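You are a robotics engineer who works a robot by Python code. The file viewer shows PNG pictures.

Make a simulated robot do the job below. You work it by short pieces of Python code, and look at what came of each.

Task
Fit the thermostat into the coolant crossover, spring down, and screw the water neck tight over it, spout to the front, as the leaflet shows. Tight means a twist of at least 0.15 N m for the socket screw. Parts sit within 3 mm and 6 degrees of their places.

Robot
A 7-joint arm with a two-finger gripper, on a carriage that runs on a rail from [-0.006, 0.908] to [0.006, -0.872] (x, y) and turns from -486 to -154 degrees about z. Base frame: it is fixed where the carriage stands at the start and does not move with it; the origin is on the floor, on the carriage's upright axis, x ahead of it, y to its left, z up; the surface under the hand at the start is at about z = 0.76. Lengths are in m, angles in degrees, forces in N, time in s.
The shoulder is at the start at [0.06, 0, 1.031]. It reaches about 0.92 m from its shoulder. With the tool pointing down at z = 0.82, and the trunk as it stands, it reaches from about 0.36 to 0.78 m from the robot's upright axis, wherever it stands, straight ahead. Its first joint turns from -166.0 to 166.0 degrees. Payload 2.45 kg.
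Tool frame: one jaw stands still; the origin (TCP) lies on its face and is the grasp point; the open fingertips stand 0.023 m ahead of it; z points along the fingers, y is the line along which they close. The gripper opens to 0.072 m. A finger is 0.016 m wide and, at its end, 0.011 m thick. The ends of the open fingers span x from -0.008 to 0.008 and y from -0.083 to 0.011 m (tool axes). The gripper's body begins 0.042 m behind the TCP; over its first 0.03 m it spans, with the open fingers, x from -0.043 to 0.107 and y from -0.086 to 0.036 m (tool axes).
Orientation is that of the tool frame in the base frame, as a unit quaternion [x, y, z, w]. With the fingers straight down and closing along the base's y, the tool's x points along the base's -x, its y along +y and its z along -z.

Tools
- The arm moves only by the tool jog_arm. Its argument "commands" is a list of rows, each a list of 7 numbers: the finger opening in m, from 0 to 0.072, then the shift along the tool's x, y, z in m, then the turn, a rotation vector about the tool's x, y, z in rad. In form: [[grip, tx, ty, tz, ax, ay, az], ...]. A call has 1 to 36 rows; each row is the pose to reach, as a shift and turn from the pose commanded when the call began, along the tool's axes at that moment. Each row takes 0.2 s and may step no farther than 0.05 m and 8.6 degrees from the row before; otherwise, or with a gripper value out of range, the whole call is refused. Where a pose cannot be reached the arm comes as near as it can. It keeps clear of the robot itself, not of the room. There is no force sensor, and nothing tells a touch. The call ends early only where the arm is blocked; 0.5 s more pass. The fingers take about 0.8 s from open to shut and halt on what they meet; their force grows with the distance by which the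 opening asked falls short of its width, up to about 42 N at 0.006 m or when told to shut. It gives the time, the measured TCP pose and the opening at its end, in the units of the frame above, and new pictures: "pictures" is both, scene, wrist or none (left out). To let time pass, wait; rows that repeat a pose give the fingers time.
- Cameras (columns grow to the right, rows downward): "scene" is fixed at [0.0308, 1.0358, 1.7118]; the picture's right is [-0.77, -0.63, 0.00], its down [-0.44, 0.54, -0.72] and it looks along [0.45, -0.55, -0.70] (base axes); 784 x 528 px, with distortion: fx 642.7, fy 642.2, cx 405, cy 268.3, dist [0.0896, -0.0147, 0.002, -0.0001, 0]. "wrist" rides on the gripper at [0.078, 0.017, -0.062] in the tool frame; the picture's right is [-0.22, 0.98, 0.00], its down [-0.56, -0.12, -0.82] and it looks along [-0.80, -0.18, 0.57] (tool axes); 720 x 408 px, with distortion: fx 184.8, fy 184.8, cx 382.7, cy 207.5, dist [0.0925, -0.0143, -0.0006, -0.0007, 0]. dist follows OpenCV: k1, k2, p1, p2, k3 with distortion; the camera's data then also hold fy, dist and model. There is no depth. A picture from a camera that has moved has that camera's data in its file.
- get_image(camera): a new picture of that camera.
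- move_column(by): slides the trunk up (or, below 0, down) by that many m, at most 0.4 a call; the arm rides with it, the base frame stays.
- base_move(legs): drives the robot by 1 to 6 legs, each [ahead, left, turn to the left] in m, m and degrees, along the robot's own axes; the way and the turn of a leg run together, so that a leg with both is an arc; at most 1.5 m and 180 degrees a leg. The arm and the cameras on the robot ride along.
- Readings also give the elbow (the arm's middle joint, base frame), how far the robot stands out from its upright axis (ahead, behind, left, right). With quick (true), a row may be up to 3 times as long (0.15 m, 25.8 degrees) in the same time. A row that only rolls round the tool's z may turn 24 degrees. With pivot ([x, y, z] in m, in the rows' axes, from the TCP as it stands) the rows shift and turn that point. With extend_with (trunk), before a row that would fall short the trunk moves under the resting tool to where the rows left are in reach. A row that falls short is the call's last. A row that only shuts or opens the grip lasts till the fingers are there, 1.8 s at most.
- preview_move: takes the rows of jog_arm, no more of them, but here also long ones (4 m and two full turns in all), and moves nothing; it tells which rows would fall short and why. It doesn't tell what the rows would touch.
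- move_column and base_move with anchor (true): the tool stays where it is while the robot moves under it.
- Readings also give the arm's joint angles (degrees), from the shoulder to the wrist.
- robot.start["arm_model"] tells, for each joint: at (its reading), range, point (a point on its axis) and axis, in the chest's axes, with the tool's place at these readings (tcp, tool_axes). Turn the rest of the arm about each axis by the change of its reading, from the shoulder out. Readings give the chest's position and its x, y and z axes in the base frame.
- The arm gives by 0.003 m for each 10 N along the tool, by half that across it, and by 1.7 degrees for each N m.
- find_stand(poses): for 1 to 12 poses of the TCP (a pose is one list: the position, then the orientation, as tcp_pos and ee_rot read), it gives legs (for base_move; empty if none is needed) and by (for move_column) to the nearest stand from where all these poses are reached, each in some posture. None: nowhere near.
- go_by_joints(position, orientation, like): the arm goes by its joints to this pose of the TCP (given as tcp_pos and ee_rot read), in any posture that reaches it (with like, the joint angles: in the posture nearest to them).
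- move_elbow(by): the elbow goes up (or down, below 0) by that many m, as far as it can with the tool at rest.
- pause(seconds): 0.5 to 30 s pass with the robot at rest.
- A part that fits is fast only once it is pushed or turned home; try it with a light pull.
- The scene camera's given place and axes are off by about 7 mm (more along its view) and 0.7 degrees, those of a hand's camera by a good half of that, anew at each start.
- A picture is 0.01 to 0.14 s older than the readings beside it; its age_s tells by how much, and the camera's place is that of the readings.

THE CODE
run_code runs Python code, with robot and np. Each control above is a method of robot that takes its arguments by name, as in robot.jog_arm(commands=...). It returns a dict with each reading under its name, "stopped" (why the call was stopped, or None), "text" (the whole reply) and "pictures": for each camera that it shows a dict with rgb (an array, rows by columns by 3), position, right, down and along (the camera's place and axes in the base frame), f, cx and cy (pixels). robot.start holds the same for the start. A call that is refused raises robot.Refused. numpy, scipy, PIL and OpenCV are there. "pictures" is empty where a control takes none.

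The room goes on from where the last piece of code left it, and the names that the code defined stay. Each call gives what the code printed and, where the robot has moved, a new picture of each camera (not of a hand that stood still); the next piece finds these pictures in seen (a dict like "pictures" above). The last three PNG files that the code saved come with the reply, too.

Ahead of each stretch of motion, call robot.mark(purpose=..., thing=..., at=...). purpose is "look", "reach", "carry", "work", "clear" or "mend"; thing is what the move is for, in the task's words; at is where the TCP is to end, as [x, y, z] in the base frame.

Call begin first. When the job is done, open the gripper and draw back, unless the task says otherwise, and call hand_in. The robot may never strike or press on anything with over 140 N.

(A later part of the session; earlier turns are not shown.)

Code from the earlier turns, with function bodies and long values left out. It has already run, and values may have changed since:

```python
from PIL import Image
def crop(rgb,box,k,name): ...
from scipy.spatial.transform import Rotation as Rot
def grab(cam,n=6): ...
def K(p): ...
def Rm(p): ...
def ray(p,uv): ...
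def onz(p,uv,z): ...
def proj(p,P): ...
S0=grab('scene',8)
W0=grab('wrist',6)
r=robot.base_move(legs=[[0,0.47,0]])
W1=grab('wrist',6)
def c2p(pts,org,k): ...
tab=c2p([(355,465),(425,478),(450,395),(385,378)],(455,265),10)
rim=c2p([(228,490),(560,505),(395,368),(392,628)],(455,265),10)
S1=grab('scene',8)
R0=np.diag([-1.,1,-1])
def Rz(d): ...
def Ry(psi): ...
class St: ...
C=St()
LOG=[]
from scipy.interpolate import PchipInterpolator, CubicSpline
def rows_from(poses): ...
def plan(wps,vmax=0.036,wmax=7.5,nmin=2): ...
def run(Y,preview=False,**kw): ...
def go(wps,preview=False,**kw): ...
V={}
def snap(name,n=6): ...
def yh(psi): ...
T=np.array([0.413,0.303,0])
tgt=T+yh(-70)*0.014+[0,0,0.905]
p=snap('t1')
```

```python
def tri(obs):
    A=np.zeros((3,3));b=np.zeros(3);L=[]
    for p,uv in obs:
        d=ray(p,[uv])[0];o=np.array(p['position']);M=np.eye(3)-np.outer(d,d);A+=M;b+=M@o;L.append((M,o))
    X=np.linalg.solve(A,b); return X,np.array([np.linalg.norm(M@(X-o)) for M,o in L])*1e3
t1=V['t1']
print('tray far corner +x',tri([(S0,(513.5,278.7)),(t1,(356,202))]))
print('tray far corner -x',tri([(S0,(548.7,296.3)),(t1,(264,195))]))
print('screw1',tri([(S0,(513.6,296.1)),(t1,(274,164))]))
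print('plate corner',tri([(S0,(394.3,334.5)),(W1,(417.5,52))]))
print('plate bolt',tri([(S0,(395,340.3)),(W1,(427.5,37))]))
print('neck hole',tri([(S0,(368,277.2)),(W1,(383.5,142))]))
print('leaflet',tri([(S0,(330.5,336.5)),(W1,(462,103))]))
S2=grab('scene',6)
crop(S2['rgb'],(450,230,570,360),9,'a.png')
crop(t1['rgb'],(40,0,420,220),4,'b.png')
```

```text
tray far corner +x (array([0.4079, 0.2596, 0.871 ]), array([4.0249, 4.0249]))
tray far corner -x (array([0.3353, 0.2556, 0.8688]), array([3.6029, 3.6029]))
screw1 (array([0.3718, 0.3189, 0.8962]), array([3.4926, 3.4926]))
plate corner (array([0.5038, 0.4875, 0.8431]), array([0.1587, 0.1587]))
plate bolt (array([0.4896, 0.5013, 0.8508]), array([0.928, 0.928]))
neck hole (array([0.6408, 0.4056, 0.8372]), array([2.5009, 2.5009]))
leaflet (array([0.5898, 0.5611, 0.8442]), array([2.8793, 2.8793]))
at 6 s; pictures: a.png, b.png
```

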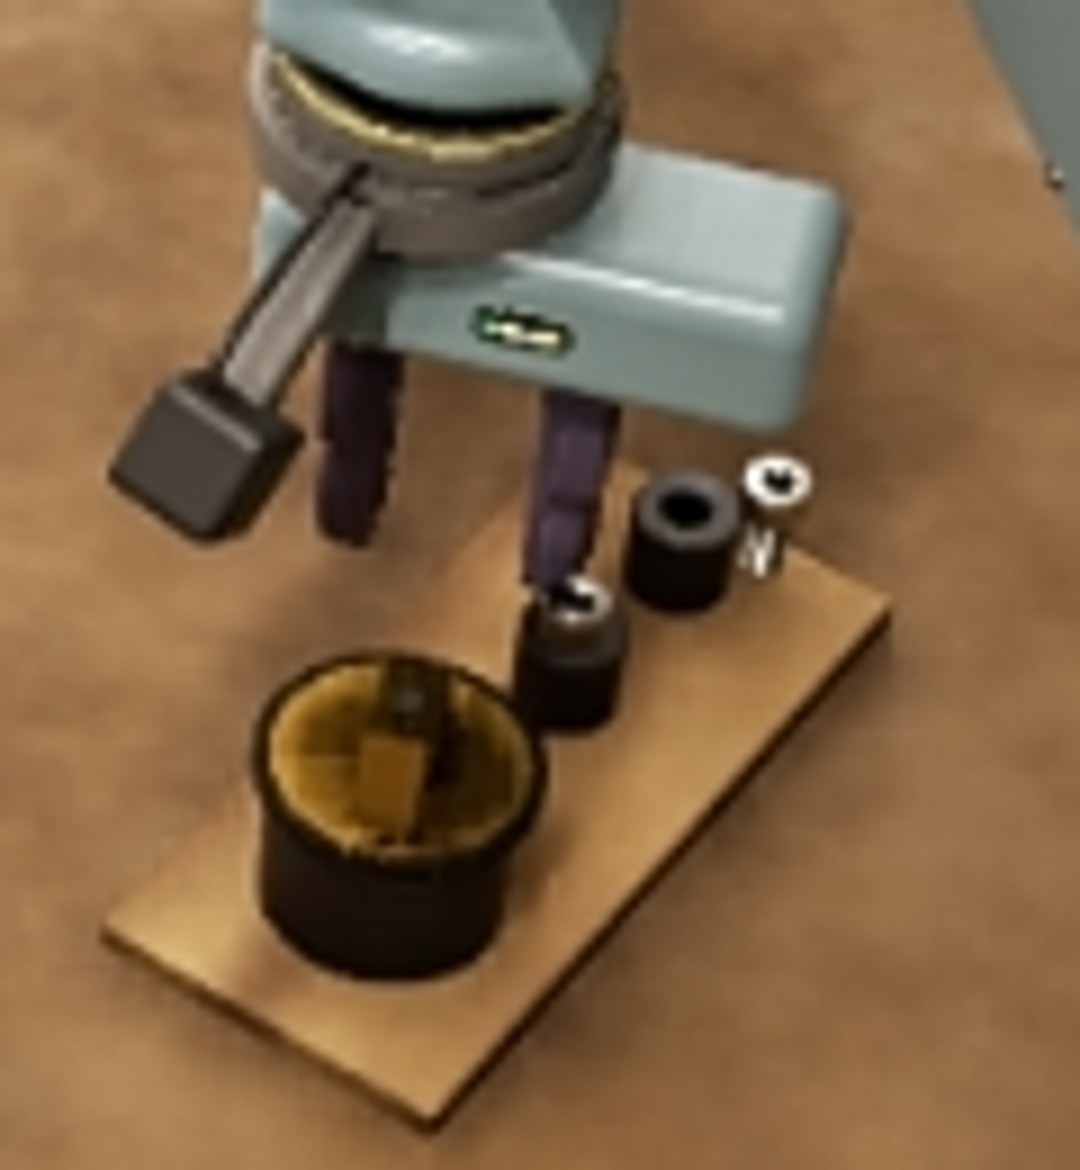

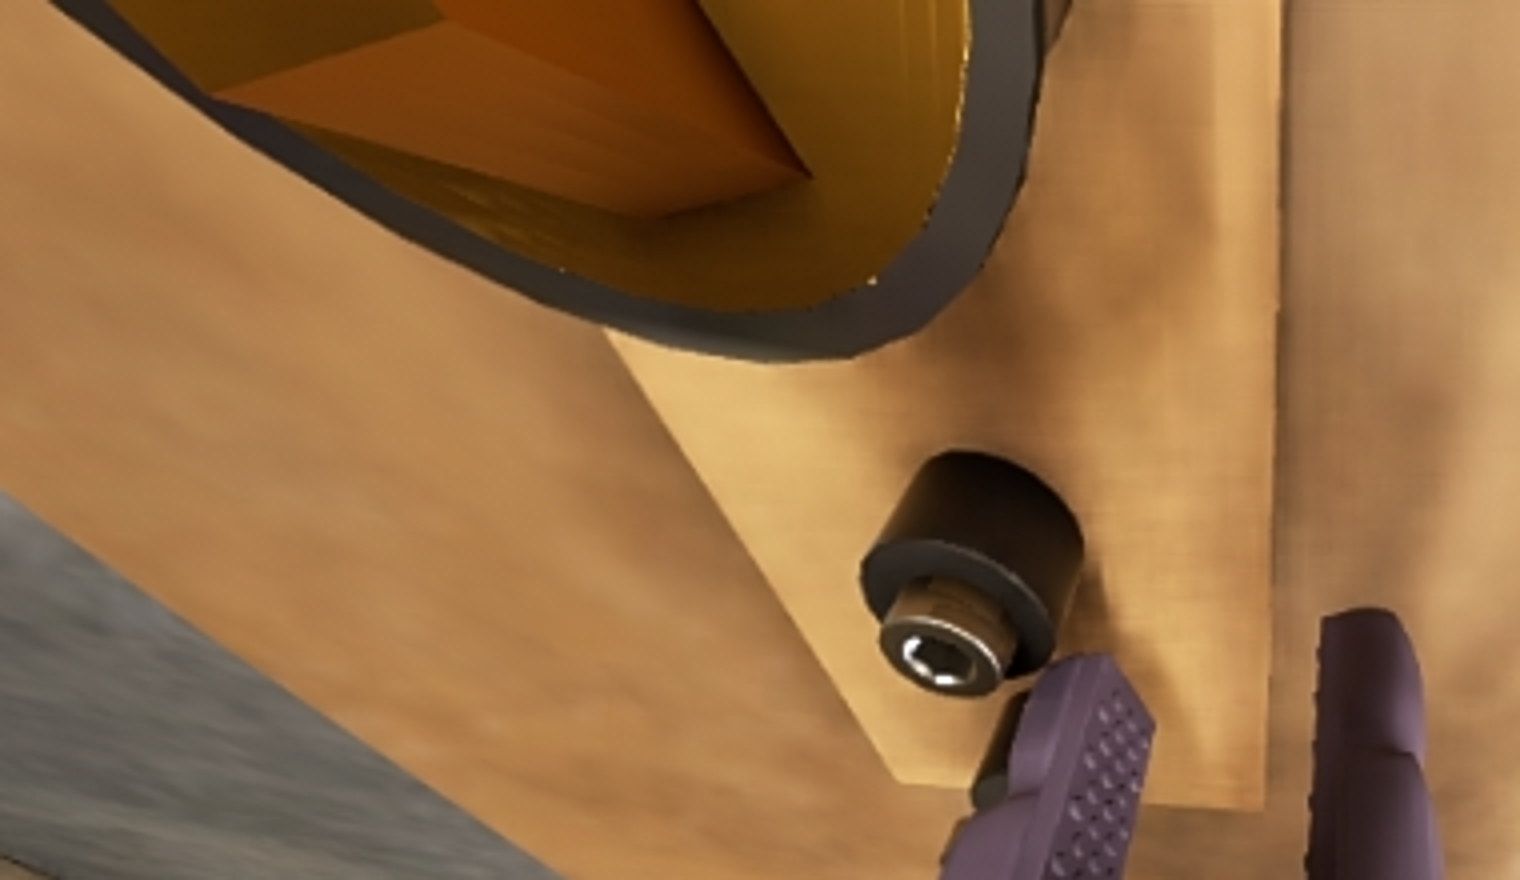

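```python
MT=np.array([0.078,0.017,-0.062]); MR=R0.T@Rm(W0)   # nominal mount
u,s_,vt=np.linalg.svd(MR); MR=u@vt; print(MR)
def toolcam(mt=None,mr=None):
    mt=MT if mt is None else mt; mr=MR if mr is None else mr
    return dict(position=mt,right=mr[:,0],down=mr[:,1],along=mr[:,2],f=184.8,fy=184.8,cx=382.7,cy=207.5,dist=W0['dist'])
from PIL import ImageDraw
def show(rgb,box,k,name,pts=None,lines=None,gain=1.0,gamma=1.0,grid=0):
    x0,y0,x1,y1=box
    a=(255*np.clip(rgb[y0:y1,x0:x1]/255.*gain,0,1)**gamma).astype(np.uint8)
    im=Image.fromarray(a).resize((int((x1-x0)*k),int((y1-y0)*k)),Image.BICUBIC); d=ImageDraw.Draw(im)
    f=lambda q:((q[0]-x0+.5)*k-.5,(q[1]-y0+.5)*k-.5)
    if pts is not None:
        for q in pts:
            x,y=f(q); d.line([x-6,y,x+6,y],fill=(0,255,0)); d.line([x,y-6,x,y+6],fill=(0,255,0))
    if lines is not None:
        for L in lines: d.line([f(q) for q in L],fill=(0,255,255))
    if name: im.save(name)
    return im
def fcorn(w): return np.array([[.008,0,.023],[-.008,0,.023],[.008,.011,.023],[.008,-w,.023],[-.008,-w,.023],[.008,-w-.011,.023],[0,0,0]])
tc=toolcam()
show(t1['rgb'],(260,135,420,280),8,'a.png',proj(tc,fcorn(.03)),gamma=.6)
show(W1['rgb'],(170,135,420,290),6,'b.png',proj(tc,fcorn(.072)),gamma=.6)
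def fw(p,psi,w): return p+fcorn(w)@Ry(psi).T
ims=[show(S0['rgb'],(565,40,635,110),8,None,proj(S0,fw(np.array([.4697,-.0306,1.1374]),0,.072)),gamma=.7),
show(S1['rgb'],(410,160,480,230),8,None,proj(S0,fw(W1['cp'],.18,.072)),gamma=.7),
show(S2['rgb'],(470,245,540,315),8,None,proj(S0,fw(C.p,-70,.03)),gamma=.7)]
def hcat(ims,name):
    W=sum(i.width for i in ims);H=max(i.height for i in ims);o=Image.new('RGB',(W,H));x=0
    for i in ims:o.paste(i,(x,0));x+=i.width
    o.save(name)
hcat(ims,'c.png')
```

```text
[[-0.2179 -0.5603 -0.7991]
 [ 0.976  -0.125  -0.1785]
 [ 0.0001 -0.8188  0.5741]]
at 6 s; pictures: a.png, b.png, c.png
```

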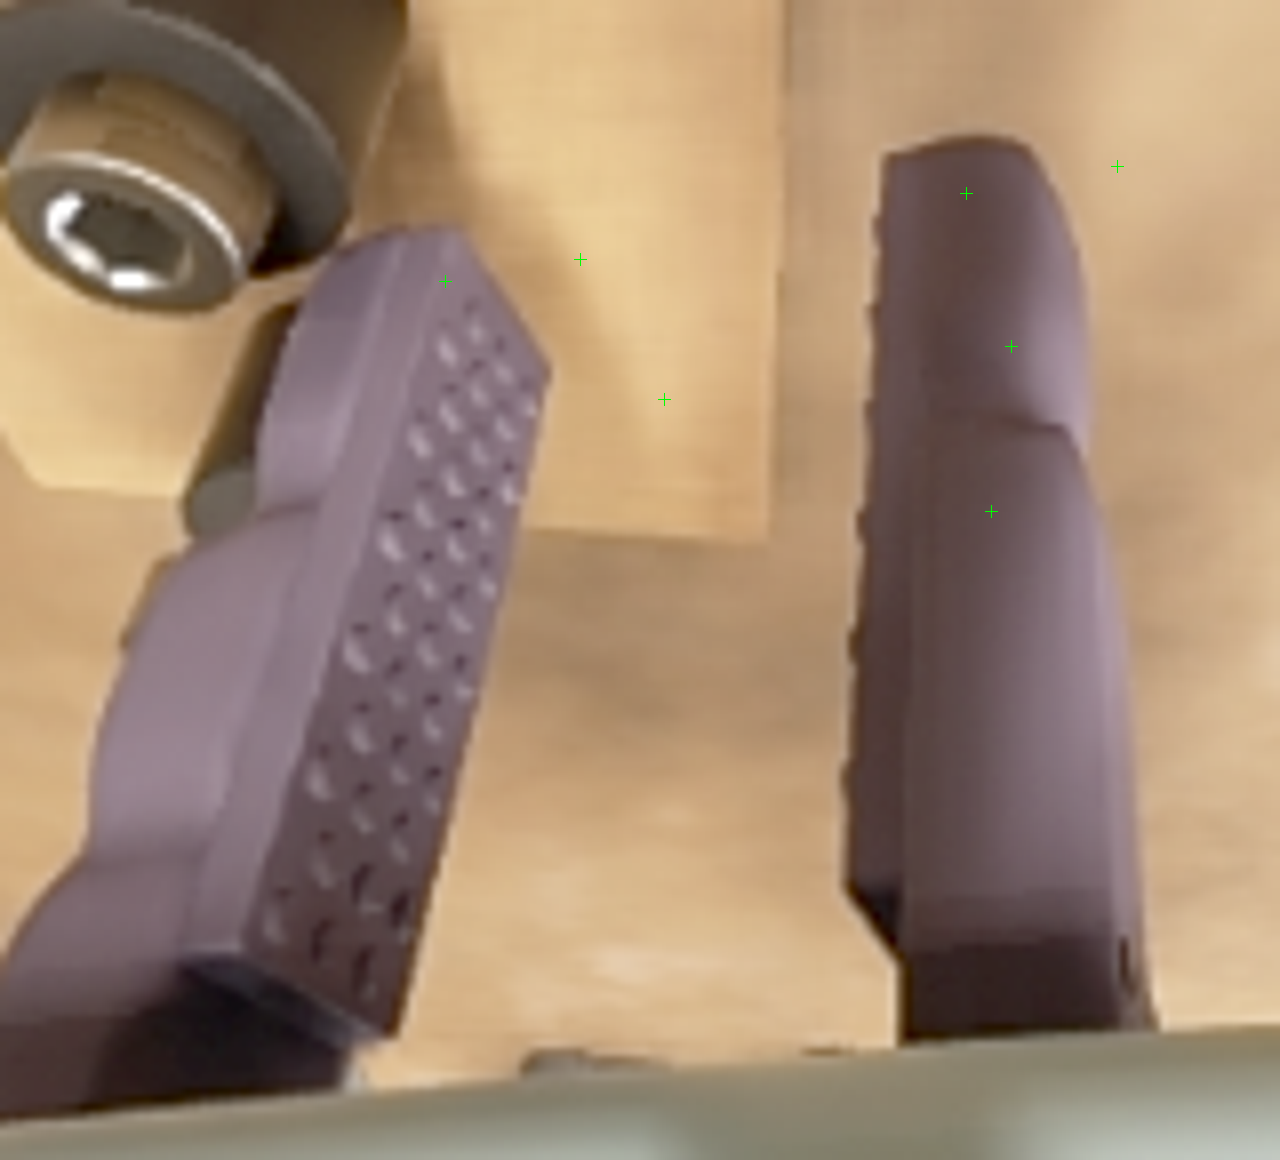

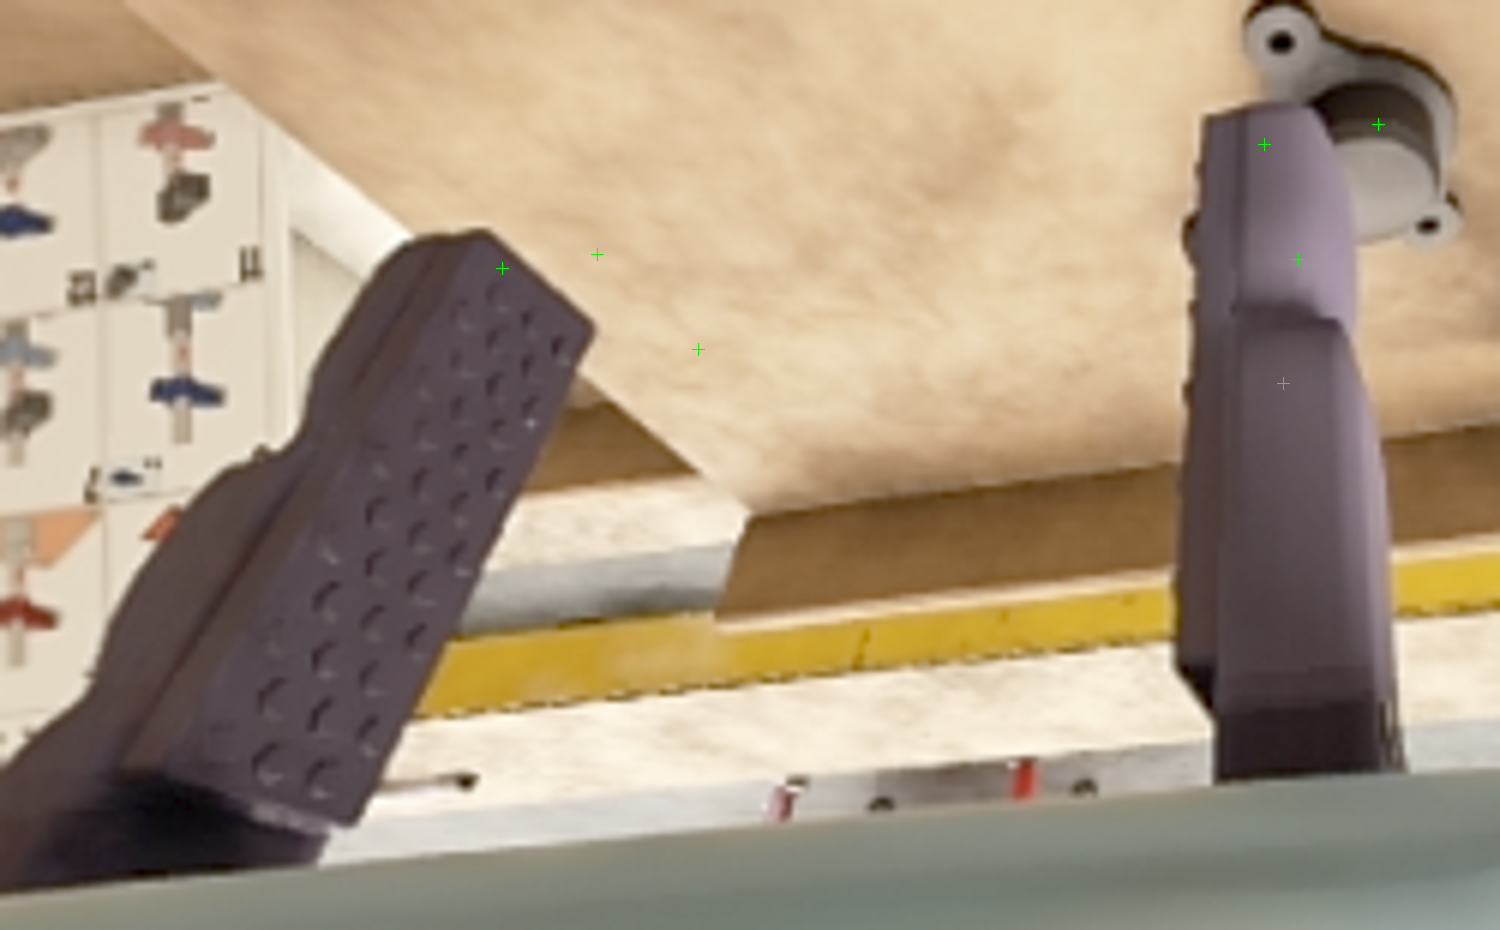

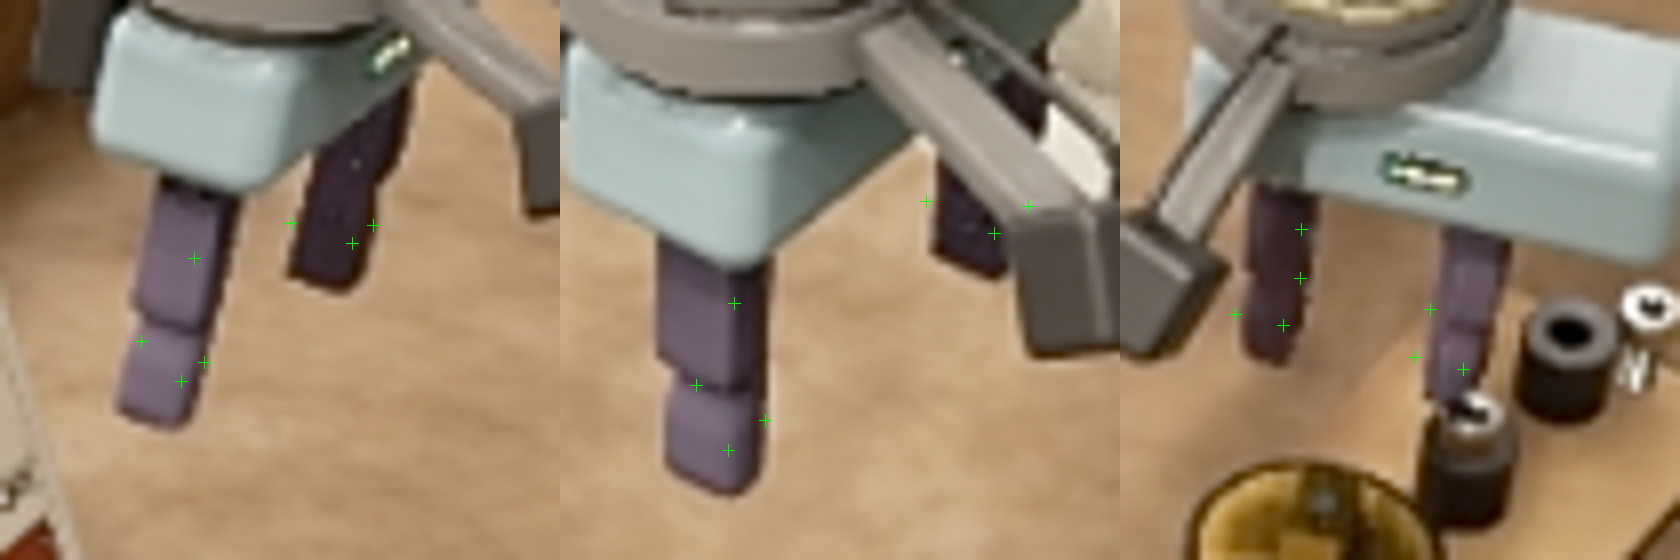

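```python
from scipy.optimize import least_squares
W0['cp']=np.array([.4697,-.0306,1.1374]); W0['psi']=0.; V['w0']=W0
SR=Rm(S0); u,s_,vt=np.linalg.svd(SR); SR=u@vt; SP=np.array(S0['position'])
def mkcam(base,pos,R):
    d={k:base[k] for k in('f','fy','cx','cy','dist')}; d.update(position=pos,right=R[:,0],down=R[:,1],along=R[:,2]); return d
def fproj(p,P):
    c=(np.array(P,float).reshape(-1,3)-p['position'])@Rm(p); x=c[:,0]/c[:,2]; y=c[:,1]/c[:,2]; r2=x*x+y*y
    k1,k2,p1,p2,k3=p['dist']; f=1+k1*r2+k2*r2*r2
    return np.c_[(x*f+2*p1*x*y+p2*(r2+2*x*x))*p['f']+p['cx'],(y*f+p1*(r2+2*y*y)+2*p2*x*y)*p['fy']+p['cy']]
rv=lambda a:Rot.from_rotvec(a).as_matrix()
PAR=dict(sp=np.zeros(3),sr=np.zeros(3),mp=np.zeros(3),mr=np.zeros(3),fe=np.array([0.,0.008,0.023,-0.023]))
PRI=dict(sp=(np.zeros(3),.007),sr=(np.zeros(3),.012),mp=(np.zeros(3),.004),mr=(np.zeros(3),.007),fe=(np.array([0.,0.008,0.023,-0.023]),np.array([.0007,.0005,.0005,.005])))
def toolpose(name,P=None):
    P=PAR if P is None else P; v=V[name]
    d=P.get('v_'+name,np.zeros(6))
    Rt=Rm(v)@MR.T      # tool orientation as read with the picture
    Rt=Rot.from_matrix(Rt).as_matrix()
    return v['cp']+d[:3], rv(d[3:])@Rt
def cam(name,P=None):
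    P=PAR if P is None else P
    if name=='S': return mkcam(S0,SP+P['sp'],rv(P['sr'])@SR)
    if name=='T': return mkcam(W0,MT+P['mp'],rv(P['mr'])@MR)
    p,R=toolpose(name,P); return mkcam(W0,p+R@(MT+P['mp']),R@rv(P['mr'])@MR)
OBS=[]   # (point name, view, uv, sigma)
EXTRA={} # name -> function(P) giving residuals
def fpt(P,w,near,tip):
    e,hw,zt,zr=P['fe']; return np.array([hw if near else -hw, e if w is None else -w-e, zt if tip else zr])
FO=[(0.03,1,1,c2p((455,228),(260,135),8)),(0.03,0,1,c2p((552,368),(260,135),8)),(0.03,1,0,c2p((243,953),(260,135),8)),(0.03,0,0,c2p((397,1035),(260,135),8)),
(None,1,1,c2p((885,157),(260,135),8)),(None,1,0,c2p((846,885),(260,135),8)),
(0.072,1,1,c2p((485,228),(170,135),6)),(0.072,0,1,c2p((597,328),(170,135),6)),(0.072,1,0,c2p((178,772),(170,135),6)),(0.072,0,0,c2p((355,825),(170,135),6))]
EXTRA['fing']=lambda P:np.concatenate([(fproj(cam('T',P),fpt(P,*f[:3]))[0]-f[3])/1.0 for f in FO])
FS=[('w0',.072,0,c2p((288,275),(565,40),8)),('w0',.072,1,c2p((350,293),(565,40),8)),('w1',.072,0,c2p((372,255),(410,160),8)),('w1',.072,1,c2p((438,278),(410,160),8)),('t1',None,1,c2p((165,365),(470,245),8)),('t1',.03,1,c2p((308,398),(470,245),8))]
def fs(P):
    o=[]
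    for v,w,near,uv in FS:
        p,R=toolpose(v,P); o.append((fproj(cam('S',P),p+R@fpt(P,w,near,1))[0]-uv)/0.7)
    return np.concatenate(o)
EXTRA['fscene']=fs
def add(name,*obs,sig=0.7):
    for v,uv in obs: OBS.append((name,v,np.array(uv,float),sig))
    al=[(cam(v),uv) for n,v,uv,s in OBS if n==name]
    if len(al)>1: PAR['x_'+name]=tri(al)[0]
def solve(verbose=True):
    for n in V:
        if 'v_'+n not in PAR:
            PAR['v_'+n]=np.zeros(6); sp=.0015 if n=='w0' else .0005; PRI['v_'+n]=(np.zeros(6),np.array([sp]*3+[.0015]*3))
    keys=list(PAR); sz=[len(PAR[k]) for k in keys]; ix=np.r_[0,np.cumsum(sz)]
    un=lambda x:{k:x[ix[i]:ix[i+1]] for i,k in enumerate(keys)}
    ob=[o for o in OBS if 'x_'+o[0] in PAR]
    def res(x,parts=False):
        P=un(x); cs={v:cam(v,P) for v in set(o[1] for o in ob)}
        r={}
        for k,(m,s) in PRI.items(): r['pri_'+k]=(P[k]-m)/s
        for i,(n,v,uv,s) in enumerate(ob): r[f'{n}@{v}#{i}']=(fproj(cs[v],P['x_'+n])[0]-uv)/s
        for k,f in EXTRA.items(): r[k]=np.atleast_1d(f(P))
        return r if parts else np.concatenate(list(r.values()))
    o=least_squares(res,np.concatenate([PAR[k] for k in keys]),x_scale=.001,loss='soft_l1',f_scale=2.,max_nfev=40)
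    PAR.update(un(o.x.copy())); global SD
    SD=un(np.sqrt(np.abs(np.diag(np.linalg.pinv(o.jac.T@o.jac)))))
    if verbose:
        for k,v in res(o.x,True).items():
            if np.abs(v).max()>1.5: print('  res',k,np.round(v,1) if len(v)<25 else ('rms',np.sqrt((v**2).mean()).round(2)))
        for k in keys:
            if not k.startswith('v_'): print(k,PAR[k],'+-',np.round(SD[k]*1e3,1))
add('trayA',('S',(513.5,278.7)),('t1',c2p((1264,808),(40,0),4)))
add('trayB',('S',(548.7,296.3)),('t1',c2p((900,782),(40,0),4)))
add('screw1',('S',c2p((385,456),(490,268),16)),('t1',c2p((940,660),(40,0),4)))
add('plateA',('S',c2p((805,38),(305,330),9)),('w1',(417.5,52)))
add('boltA',('S',c2p((813,98),(305,330),9)),('w1',(427.5,37)))
add('nh1',('S',c2p((822,632),(300,225),12)),('w1',c2p((1281,41),(170,135),6)))
add('nh2',('S',c2p((200,508),(300,225),12)),('w1',c2p((1428,226),(170,135),6)))
add('leafA',('S',c2p((235,50),(305,330),9)),('w1',(462,103)),sig=1.)
solve()
```

```text
res pri_fe [ 1.3 -1.3  0.1 -1.6]
sp [-0.0012  0.0003  0.0038] +- [4.9 3.6 4.5]
sr [-0.0038 -0.0068 -0.0002] +- [3.4 4.2 3.7]
mp [-0.0059  0.005   0.0019] +- [1.  0.5 1.2]
mr [-0.0016 -0.0045 -0.0044] +- [4.2 4.  5.7]
fe [ 0.0009  0.0074  0.0231 -0.0309] +- [0.3 0.2 0.5 0.8]
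x_trayA [0.4162 0.2472 0.8656] +- [0.9 3.4 2.8]
x_trayB [0.3421 0.2465 0.8662] +- [1.1 1.8 1.7]
x_screw1 [0.3789 0.3122 0.8952] +- [1.  1.5 1.7]
x_plateA [0.5021 0.4923 0.866 ] +- [2.1 1.7 3.8]
x_boltA [0.489  0.5052 0.8702] +- [2.  1.6 3.6]
x_nh1 [0.6296 0.4163 0.8648] +- [4.2 3.2 5.7]
x_nh2 [0.7261 0.4572 0.8648] +- [5.2 3.1 5.7]
x_leafA [0.5862 0.5624 0.865 ] +- [3.2 2.  4.5]
at 6 s; pictures: none, as the robot has not moved
```

```python
Sc=cam('S')
for z in (.91,.915,.92): print(z,onz(Sc,tab,z).mean(0))
print(onz(Sc,tab,.915))
for z in (.895,.90): print('rim',onz(Sc,rim,z),onz(Sc,rim,z).mean(0))
print('cup base',onz(Sc,c2p([(240,640),(512,660),(372,742)],(455,265),10),.866))
print('tray',onz(Sc,[(461.3,333),(498,355),(548.7,296.3),(513.5,278.7)],.866))
print('plate',onz(Sc,[(284,441),(347,491),(455,373),(394,334.5)],.866))
for z in (.92,.93): print('boss',onz(Sc,c2p([(385,640),(797,238),(600,438)],(305,330),9),z))
for z in (.89,.90,.91): print('dome',onz(Sc,c2p([(335,450),(668,440),(502,445)],(300,225),12),z))
print('rod',onz(Sc,[(223,512),(228,527)],.863))
print('leaflet',onz(Sc,[(330,336),(100,518)],.86))
print('bridge foot',onz(cam('t1'),c2p([(812,178),(655,218)],(40,0),4),.897))
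print('bridge top',onz(cam('t1'),c2p([(447,20),(210,95)],(40,0),4),.915))
print('screw2',onz(Sc,c2p([(742,245)],(490,268),16),.895),onz(Sc,c2p([(712,400)],(490,268),16),.866),onz(Sc,c2p([(578,296)],(490,268),16),.886))
```

```text
0.91 [0.3827 0.3675 0.91  ]
0.915 [0.3805 0.3717 0.915 ]
0.92 [0.3783 0.3758 0.92  ]
[[0.3823 0.3838 0.915 ]
 [0.3716 0.3788 0.915 ]
 [0.3788 0.3603 0.915 ]
 [0.3895 0.3639 0.915 ]]
rim [[0.4046 0.386  0.895 ]
 [0.359  0.3531 0.895 ]
 [0.3984 0.344  0.895 ]
 [0.3657 0.3943 0.895 ]] [0.3819 0.3694 0.895 ]
rim [[0.4023 0.39   0.9   ]
 [0.357  0.3572 0.9   ]
 [0.3962 0.3483 0.9   ]
 [0.3637 0.3982 0.9   ]] [0.3798 0.3734 0.9   ]
cup base [[0.3964 0.3906 0.866 ]
 [0.3576 0.3646 0.866 ]
 [0.3661 0.3952 0.866 ]]
tray [[0.4136 0.4177 0.866 ]
 [0.3386 0.4179 0.866 ]
 [0.3421 0.2465 0.866 ]
 [0.4156 0.2481 0.866 ]]
plate [[0.4961 0.7525 0.866 ]
 [0.3705 0.7506 0.866 ]
 [0.3722 0.4931 0.866 ]
 [0.5013 0.4935 0.866 ]]
boss [[0.4434 0.6675 0.92  ]
 [0.4443 0.5623 0.92  ]
 [0.4428 0.6155 0.92  ]]
boss [[0.4382 0.6721 0.93  ]
 [0.4391 0.5682 0.93  ]
 [0.4376 0.6208 0.93  ]]
dome [[0.698  0.4521 0.89  ]
 [0.6593 0.4177 0.89  ]
 [0.6786 0.4349 0.89  ]]
dome [[0.6899 0.4592 0.9   ]
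 [0.6517 0.4252 0.9   ]
 [0.6708 0.4422 0.9   ]]
dome [[0.6818 0.4662 0.91  ]
 [0.6441 0.4327 0.91  ]
 [0.6629 0.4494 0.91  ]]
rod [[0.4825 0.8757 0.863 ]
 [0.461  0.8845 0.863 ]]
leaflet [[0.5883 0.5619 0.86  ]
 [0.6063 0.9805 0.86  ]]
bridge foot [[0.3868 0.3582 0.897 ]
 [0.3751 0.3539 0.897 ]]
bridge top [[0.3833 0.3676 0.915 ]
 [0.3707 0.363  0.915 ]]
screw2 [[0.3659 0.2587 0.895 ]] [[0.3675 0.255  0.866 ]] [[0.3796 0.2688 0.886 ]]
at 6 s; pictures: none, as the robot has not moved
```

```python
T=np.array([0.3805,0.372,0])
tgt=T+yh(-70)*0.015+[0,0,0.962]
wp=[([0.425,0.311,0.94],-70,0.03),([0.41,0.345,0.962],-70,0.03),(tgt,-70,0.03)]
go(wp,preview=True)
robot.mark(purpose='reach',thing='thermostat',at=[0.387,0.374,0.924])
go(wp,vmax=0.025)
p=snap('t2'); show(p['rgb'],(230,20,470,240),6,'a.png',gamma=.7)
```

```text
every row is in reach
rows 7 t 7.9 cmd [0.3946 0.3771 0.962 ] -70.0 err mm [-1.8  1.9  0.7] deg [0.07 0.09 0.11] w 0.0297 j [-19.7, 22.3, -42.6, 133.0, 17.7, 38.9, 15.6] stopped None
at 8 s; pictures: scene, wrist, a.png
```

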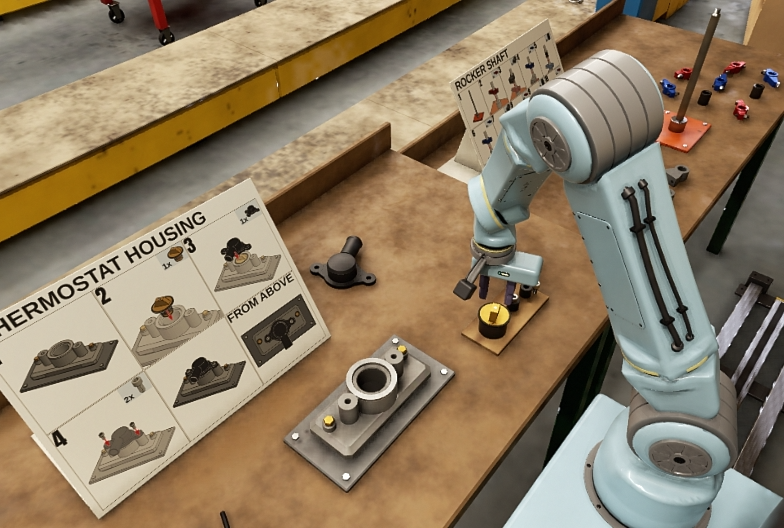

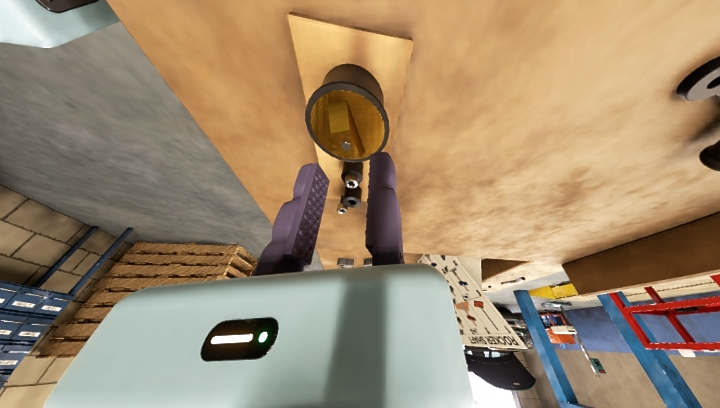

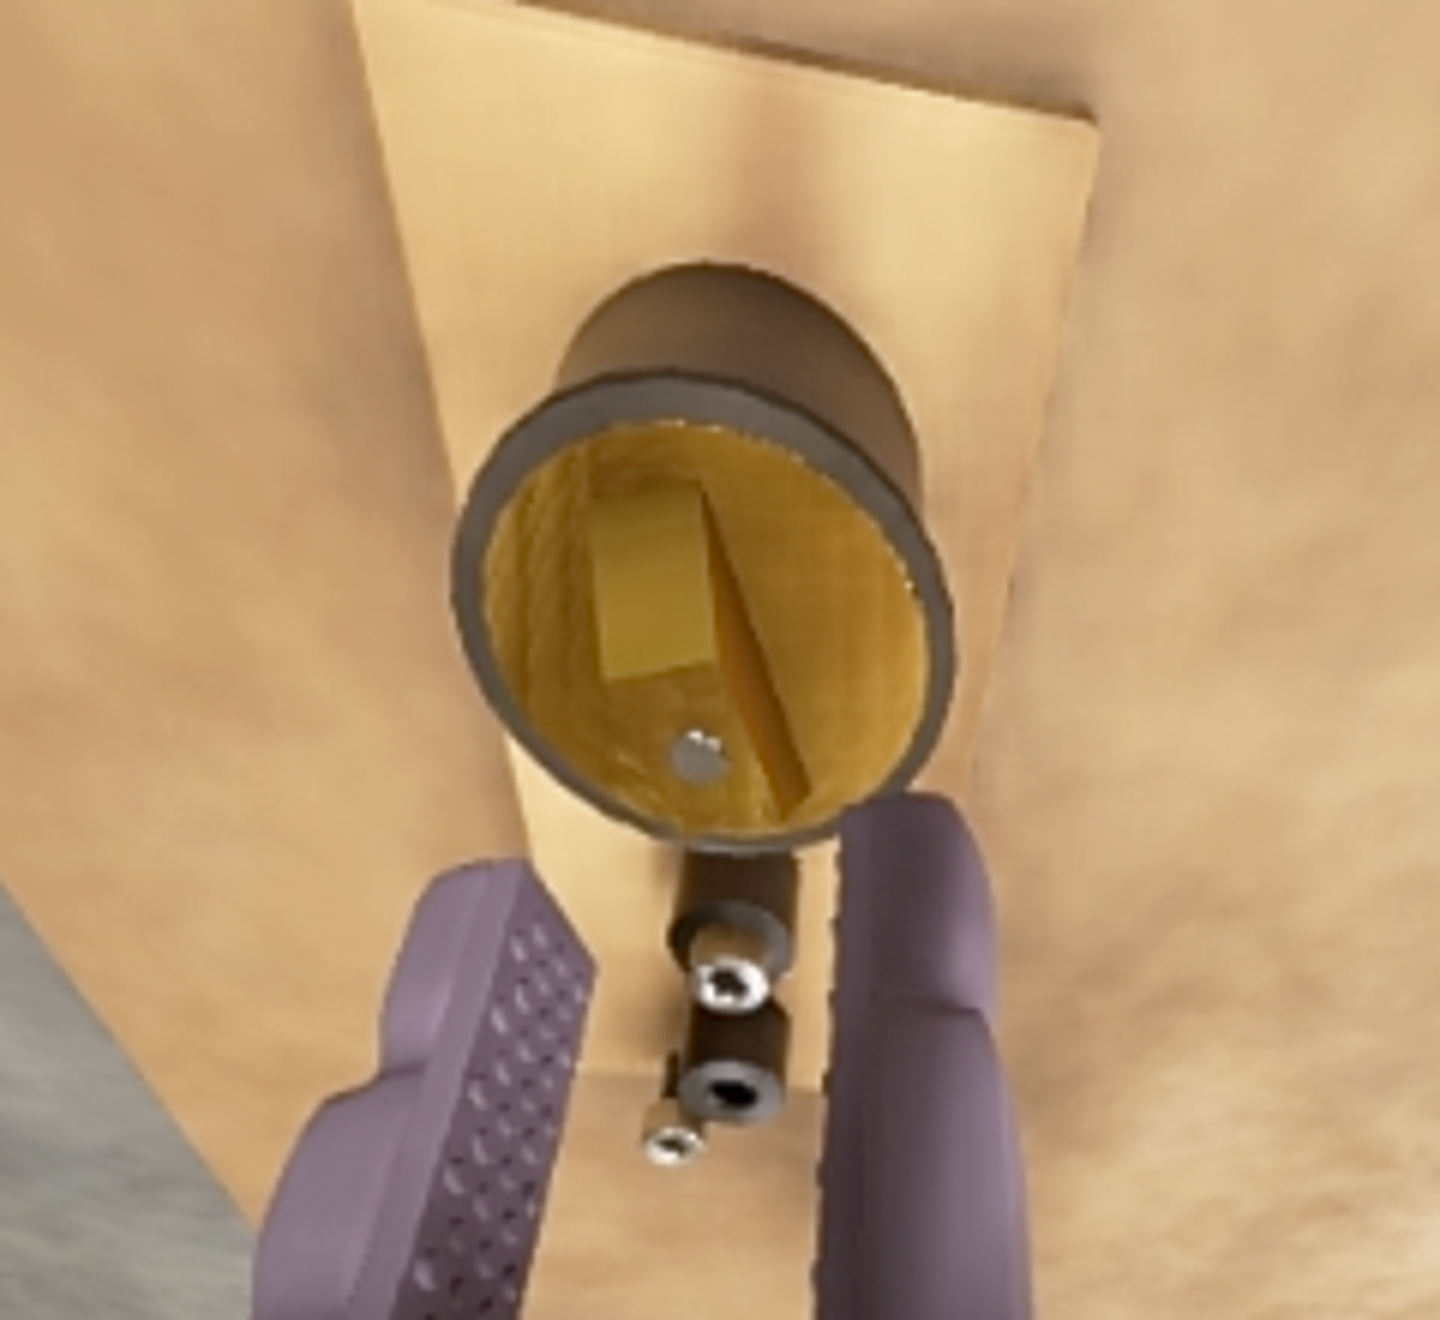

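```python
o=(230,20);k=6
add('screw1',('t2',c2p((729,985),o,k)))
add('screw2',('S',c2p((742,245),(490,268),16)),('t2',c2p((671,1143),o,k)))
add('hold2',('S',c2p((578,296),(490,268),16)),('t2',c2p((731,1091),o,k)))
add('trayC',('S',c2p((62,688),(455,265),10)),('t2',c2p((1099,125),o,k)))
add('trayD',('S',c2p((428,893),(455,265),10)),('t2',(288,14)),sig=1)
add('pin',('S',c2p((402,427),(455,265),10)),('t2',c2p((699,757),o,k)))
add('brA',('S',c2p((355,465),(455,265),10)),('t2',c2p((717,661),o,k)))
add('brB',('S',c2p((425,478),(455,265),10)),('t2',c2p((606,680),o,k)))
add('brC',('t1',c2p((447,20),(40,0),4)),('t2',c2p((787,820),o,k)))
add('brF',('t1',c2p((812,178),(40,0),4)),('t2',c2p((810,792),o,k)))
solve()
def circ(c,r,n=60): 
    t=np.linspace(0,2*np.pi,n); return np.array(c)+r*np.c_[np.cos(t),np.sin(t),0*t]
def fitc(P):
    A=np.c_[2*P[:,0],2*P[:,1],np.ones(len(P))]; s=np.linalg.lstsq(A,(P[:,:2]**2).sum(1),rcond=None)[0]; r=np.sqrt(s[2]+s[0]**2+s[1]**2)
    return s[:2],r,np.std(np.linalg.norm(P[:,:2]-s[:2],axis=1))
gold=c2p([(483,590),(520,480),(600,430),(680,421),(780,448),(860,510),(912,590),(927,670),(905,750),(850,805),(520,690),(580,770)],o,k)
for z in (.895,.897,.899): print(z,fitc(onz(cam('t2'),gold,z)), onz(cam('t2'),c2p([(703,484),(590,497),(810,792)],o,k),z))
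```

```text
res pri_fe [ 1.4 -1.1  0.1 -1.7]
sp [ 0.0008 -0.0011  0.0032] +- [4.8 3.4 4.4]
sr [-0.0044 -0.0045  0.0001] +- [3.3 3.9 3.6]
mp [-0.0053  0.0048  0.0011] +- [0.8 0.5 1. ]
mr [-0.004  -0.0022 -0.01  ] +- [3.8 3.5 5.2]
fe [ 0.001   0.0074  0.0231 -0.0313] +- [0.3 0.2 0.5 0.8]
x_trayA [0.4163 0.2457 0.8651] +- [0.9 3.3 2.8]
x_trayB [0.342  0.2457 0.8665] +- [1.1 1.8 1.7]
x_screw1 [0.3788 0.3121 0.8963] +- [0.7 1.4 1.5]
x_plateA [0.5    0.4932 0.8688] +- [1.7 1.5 3.6]
x_boltA [0.4869 0.506  0.8729] +- [1.6 1.5 3.4]
x_nh1 [0.6259 0.4185 0.8687] +- [3.7 2.8 5.4]
x_nh2 [0.7215 0.4595 0.8686] +- [4.6 2.8 5.4]
x_leafA [0.5831 0.5633 0.8681] +- [2.7 1.8 4.3]
x_screw2 [0.3668 0.2551 0.8915] +- [1.  3.1 2.5]
x_hold2 [0.3787 0.2695 0.8873] +- [1.  3.3 2.9]
x_trayC [0.4158 0.4147 0.8614] +- [1.  1.4 3.6]
x_trayD [0.3412 0.415  0.865 ] +- [1.1 1.1 2.9]
x_pin [0.3781 0.3756 0.9216] +- [0.7 2.2 2.8]
x_brA [0.38   0.3859 0.92  ] +- [0.6 2.1 3. ]
x_brB [0.3691 0.3825 0.9207] +- [0.7 1.8 2.5]
x_brC [0.3877 0.3694 0.9226] +- [0.7 1.  1.3]
x_brF [0.3903 0.3609 0.906 ] +- [0.7 1.1 1.7]
0.895 (array([0.3772, 0.3692]), np.float64(0.02623894947332723), np.float64(0.00034489141917171383)) [[0.3763 0.3896 0.895 ]
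 [0.3642 0.3863 0.895 ]
 [0.3899 0.3516 0.895 ]]
0.897 (array([0.3774, 0.3706]), np.float64(0.025827458841575897), np.float64(0.00033948268174863617)) [[0.3765 0.3906 0.897 ]
 [0.3646 0.3873 0.897 ]
 [0.3899 0.3532 0.897 ]]
0.899 (array([0.3776, 0.3719]), np.float64(0.025415968209833106), np.float64(0.000334073944325548)) [[0.3767 0.3916 0.899 ]
 [0.365  0.3884 0.899 ]
 [0.3899 0.3548 0.899 ]]
at 8 s; pictures: none, as the robot has not moved
```

```python
T=np.array([0.378,0.376,0])
go([(T+yh(-70)*0.0105+[0,0,0.934],-70,0.024)],vmax=0.012)
p=snap('t3'); show(p['rgb'],(250,50,460,250),7,'a.png',gamma=.7)
S3=grab('scene',4); show(S3['rgb'],(450,250,560,360),8,'b.png',gamma=.7)
```

```text
rows 4 t 9.4 cmd [0.3879 0.3796 0.934 ] -70.0 err mm [-0.1  0.5 -1.1] deg [0.13 0.19 0.11] w 0.0234 j [-15.6, 25.1, -37.9, 135.6, 24.9, 33.0, 11.9] stopped None
at 9 s; pictures: scene, wrist, a.png, b.png
```

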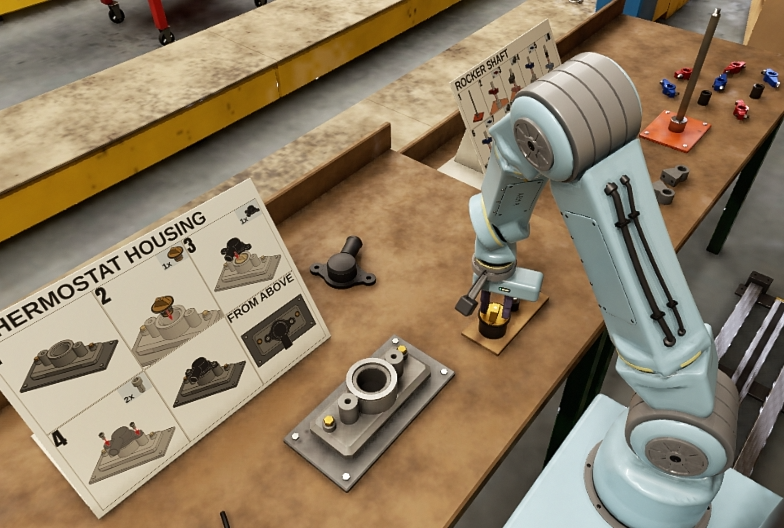

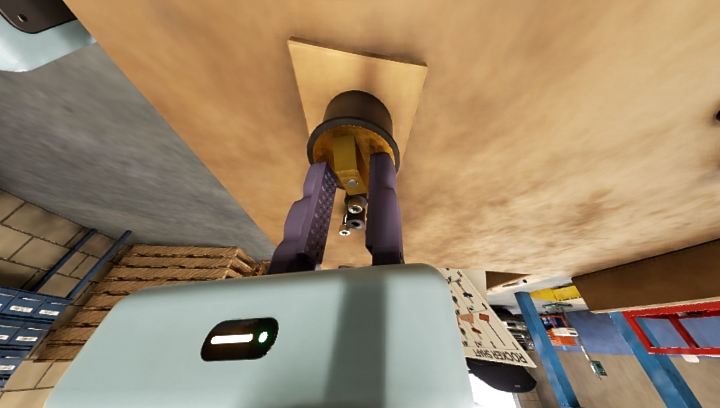

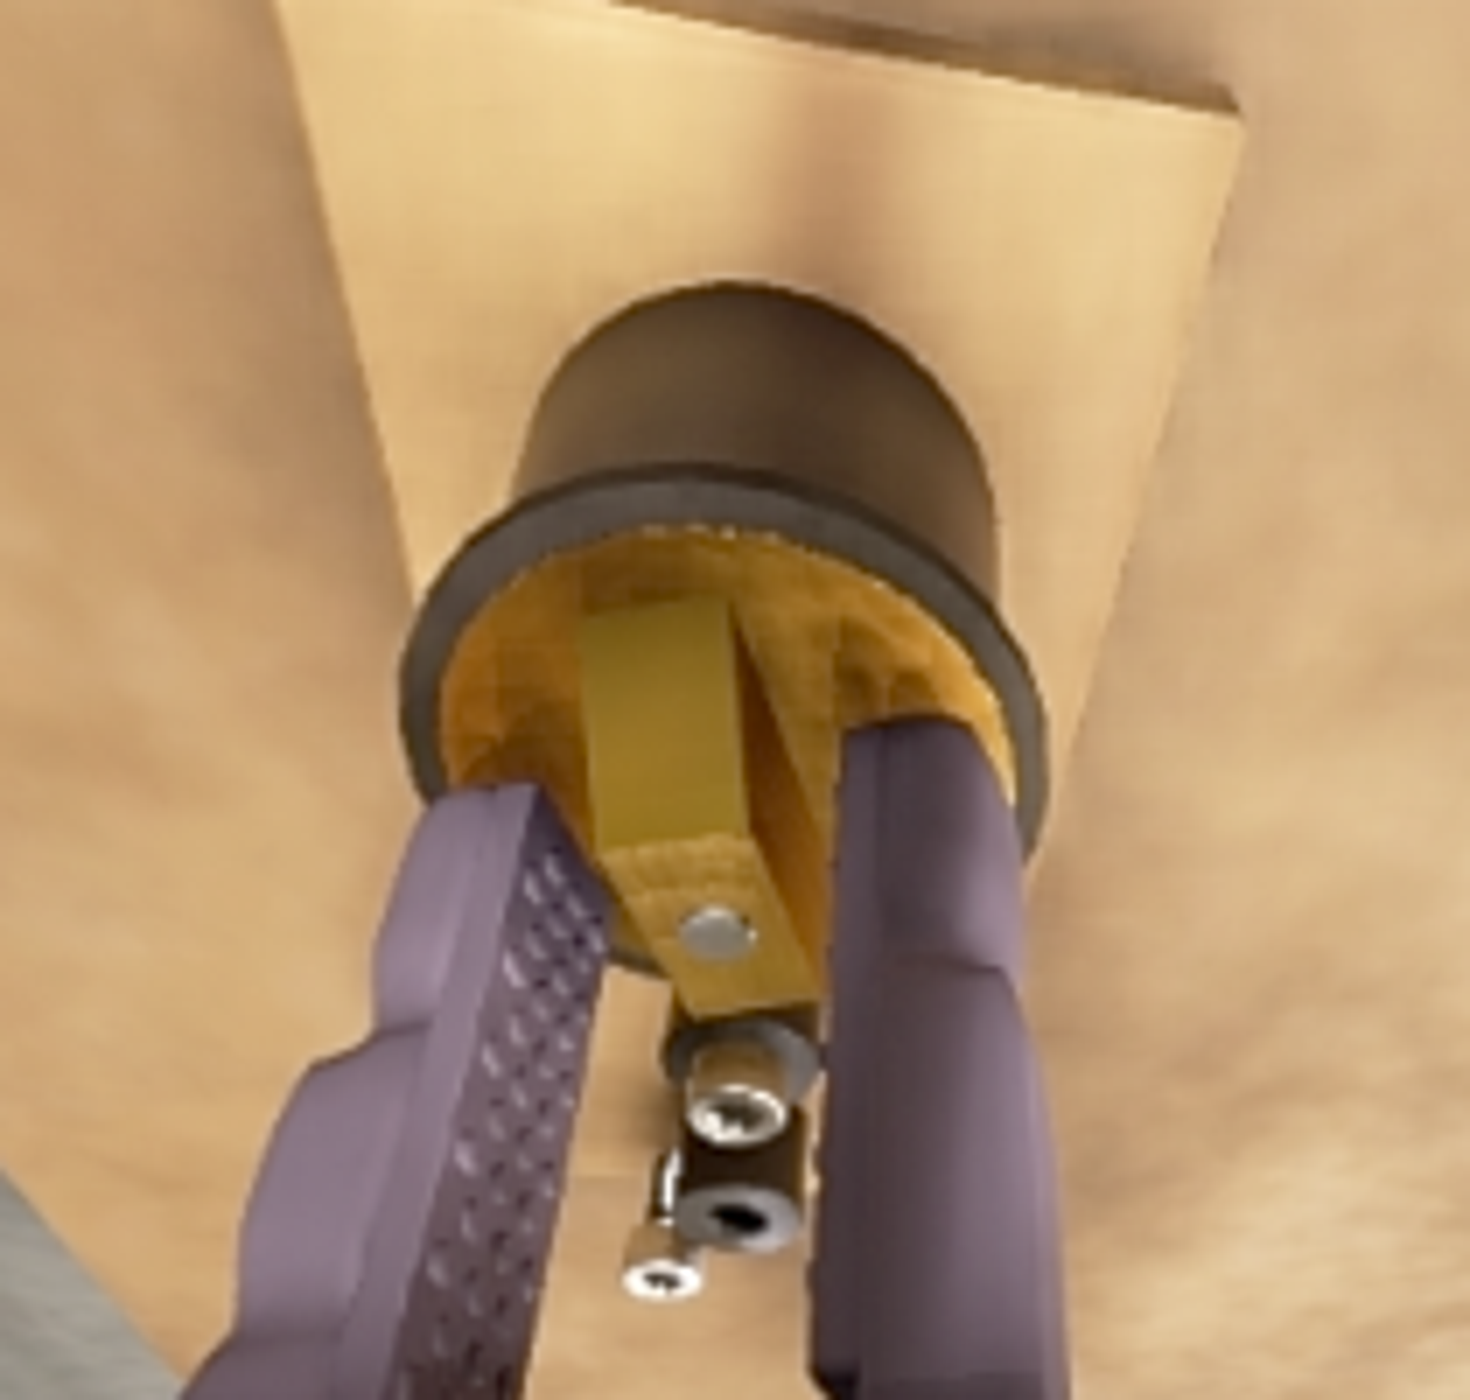

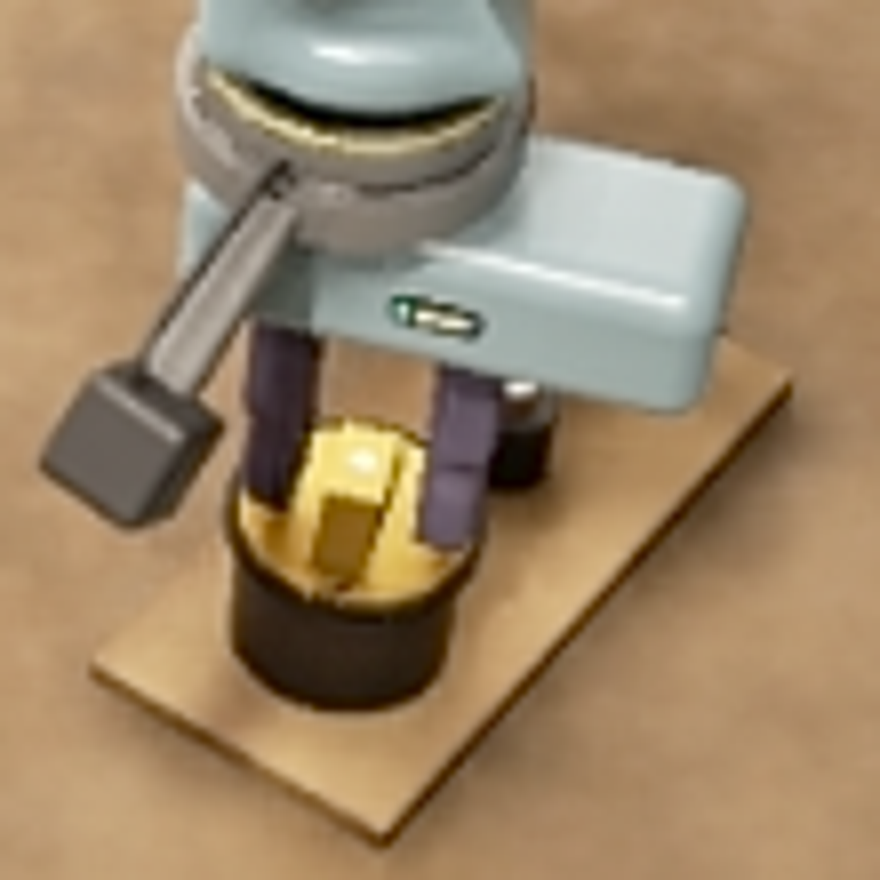

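```python
o=(250,50);k=7
add('screw1',('t3',c2p((738,1113),o,k)))
add('screw2',('t3',c2p((662,1280),o,k)))
add('hold2',('t3',c2p((738,1217),o,k)))
add('trayC',('t3',c2p((1243,120),o,k)))
add('trayD',('t3',(287.5,40.5)),sig=1)
add('pin',('t3',c2p((717,932),o,k)),sig=.4)
add('brA',('t3',c2p((751,832),o,k)))
add('brB',('t3',c2p((602,850),o,k)))
add('brC',('t3',c2p((820,1000),o,k)))
add('brD',('t3',c2p((695,1018),o,k)),('t1',c2p((210,95),(40,0),4)))
add('ftA',('t3',c2p((729,596),o,k)),('t2',c2p((703,484),(230,20),6)))
add('ftB',('t3',c2p((581,613),o,k)),('t2',c2p((590,497),(230,20),6)))
EXTRA['thermo']=lambda P:np.array([P['x_brA'][2]-P['x_brB'][2],P['x_brA'][2]-P['x_brC'][2],P['x_brA'][2]-P['x_brD'][2],P['x_ftA'][2]-P['x_ftB'][2],P['x_ftA'][2]-P['x_brF'][2],P['x_trayA'][2]-P['x_trayB'][2],P['x_trayA'][2]-P['x_trayC'][2],P['x_trayA'][2]-P['x_trayD'][2]])/.0003
solve()
p,R=toolpose('t3')
for n in ('pin','brA','brB','brC','brD','ftA','ftB','brF'): print(n,(R.T@(PAR['x_'+n]-p))*1e3)
```

```text
res pri_mr [-0.6 -0.3 -1.9]
  res pri_fe [ 1.4 -1.1  0.1 -1.7]
  res pri_v_t1 [-0.7 -2.1  1.4  0.2  0.1  0.3]
sp [ 0.0029 -0.002   0.0016] +- [4.4 3.3 4.3]
sr [-0.0052 -0.0037 -0.0007] +- [3.2 3.8 3.4]
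mp [-0.0051  0.0045  0.001 ] +- [0.8 0.5 1. ]
mr [-0.0042 -0.0019 -0.0132] +- [3.7 3.4 4.8]
fe [ 0.001   0.0075  0.0231 -0.0313] +- [0.3 0.2 0.5 0.8]
x_trayA [0.4163 0.2466 0.8663] +- [0.9 1.8 1.5]
x_trayB [0.3419 0.2449 0.8663] +- [1.  1.7 1.5]
x_screw1 [0.3786 0.3118 0.8965] +- [0.6 1.4 1.4]
x_plateA [0.4992 0.4932 0.8704] +- [1.5 1.5 3.4]
x_boltA [0.4862 0.506  0.8744] +- [1.4 1.4 3.2]
x_nh1 [0.6241 0.4194 0.8711] +- [3.5 2.7 5. ]
x_nh2 [0.7188 0.4604 0.8713] +- [4.2 2.6 4.9]
x_leafA [0.5817 0.5633 0.8699] +- [2.5 1.8 4. ]
x_screw2 [0.367  0.2554 0.8924] +- [0.8 2.7 2. ]
x_hold2 [0.3788 0.2693 0.8875] +- [0.8 2.9 2.2]
x_trayC [0.4148 0.4159 0.8663] +- [0.7 0.8 1.5]
x_trayD [0.3407 0.4151 0.8663] +- [0.8 0.8 1.5]
x_pin [0.3777 0.3761 0.9227] +- [0.5 1.6 1.8]
x_brA [0.3799 0.3872 0.9224] +- [0.5 0.9 1.1]
x_brB [0.369  0.3834 0.9224] +- [0.5 0.9 1.1]
x_brC [0.387  0.3689 0.9224] +- [0.5 0.9 1.1]
x_brF [0.3898 0.3605 0.906 ] +- [0.6 1.  1.4]
x_brD [0.376  0.3648 0.9224] +- [0.6 0.9 1.1]
x_ftA [0.377  0.3949 0.906 ] +- [0.5 1.  1.5]
x_ftB [0.3659 0.3918 0.906 ] +- [0.6 1.  1.5]
pin [  0.0226 -11.1425  10.8459]
brA [ 9.6366 -5.2706 11.1322]
brB [  9.8716 -16.7894  11.1871]
brC [-9.9228 -4.9503 11.0492]
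brD [-10.0225 -16.6854  11.0886]
ftA [17.8677 -5.2697 27.5835]
ftB [ 18.7461 -16.7513  27.6165]
brF [-18.8703  -5.0961  27.4542]
at 9 s; pictures: none, as the robot has not moved
```

```python
q=C.p-yh(-70)*0.0047+[0,0,-0.0022]
run(np.array([[*(C.p+q)/2,-70,0.020],[*q,-70,0.016],[*q,-70,0.004]]))
p=snap('t4'); show(p['rgb'],(250,50,460,250),5,'a.png',gamma=.7)
ZG_T=C.p[2]
```

```text
rows 3 t 10.5 cmd [0.3835 0.378  0.9318] -70.0 err mm [-0.1 -0.1 -0.4] deg [0.13 0.19 0.11] w 0.0112 j [-14.9, 24.9, -37.6, 136.4, 25.4, 32.1, 11.2] stopped None
at 11 s; pictures: scene, wrist, a.png
```

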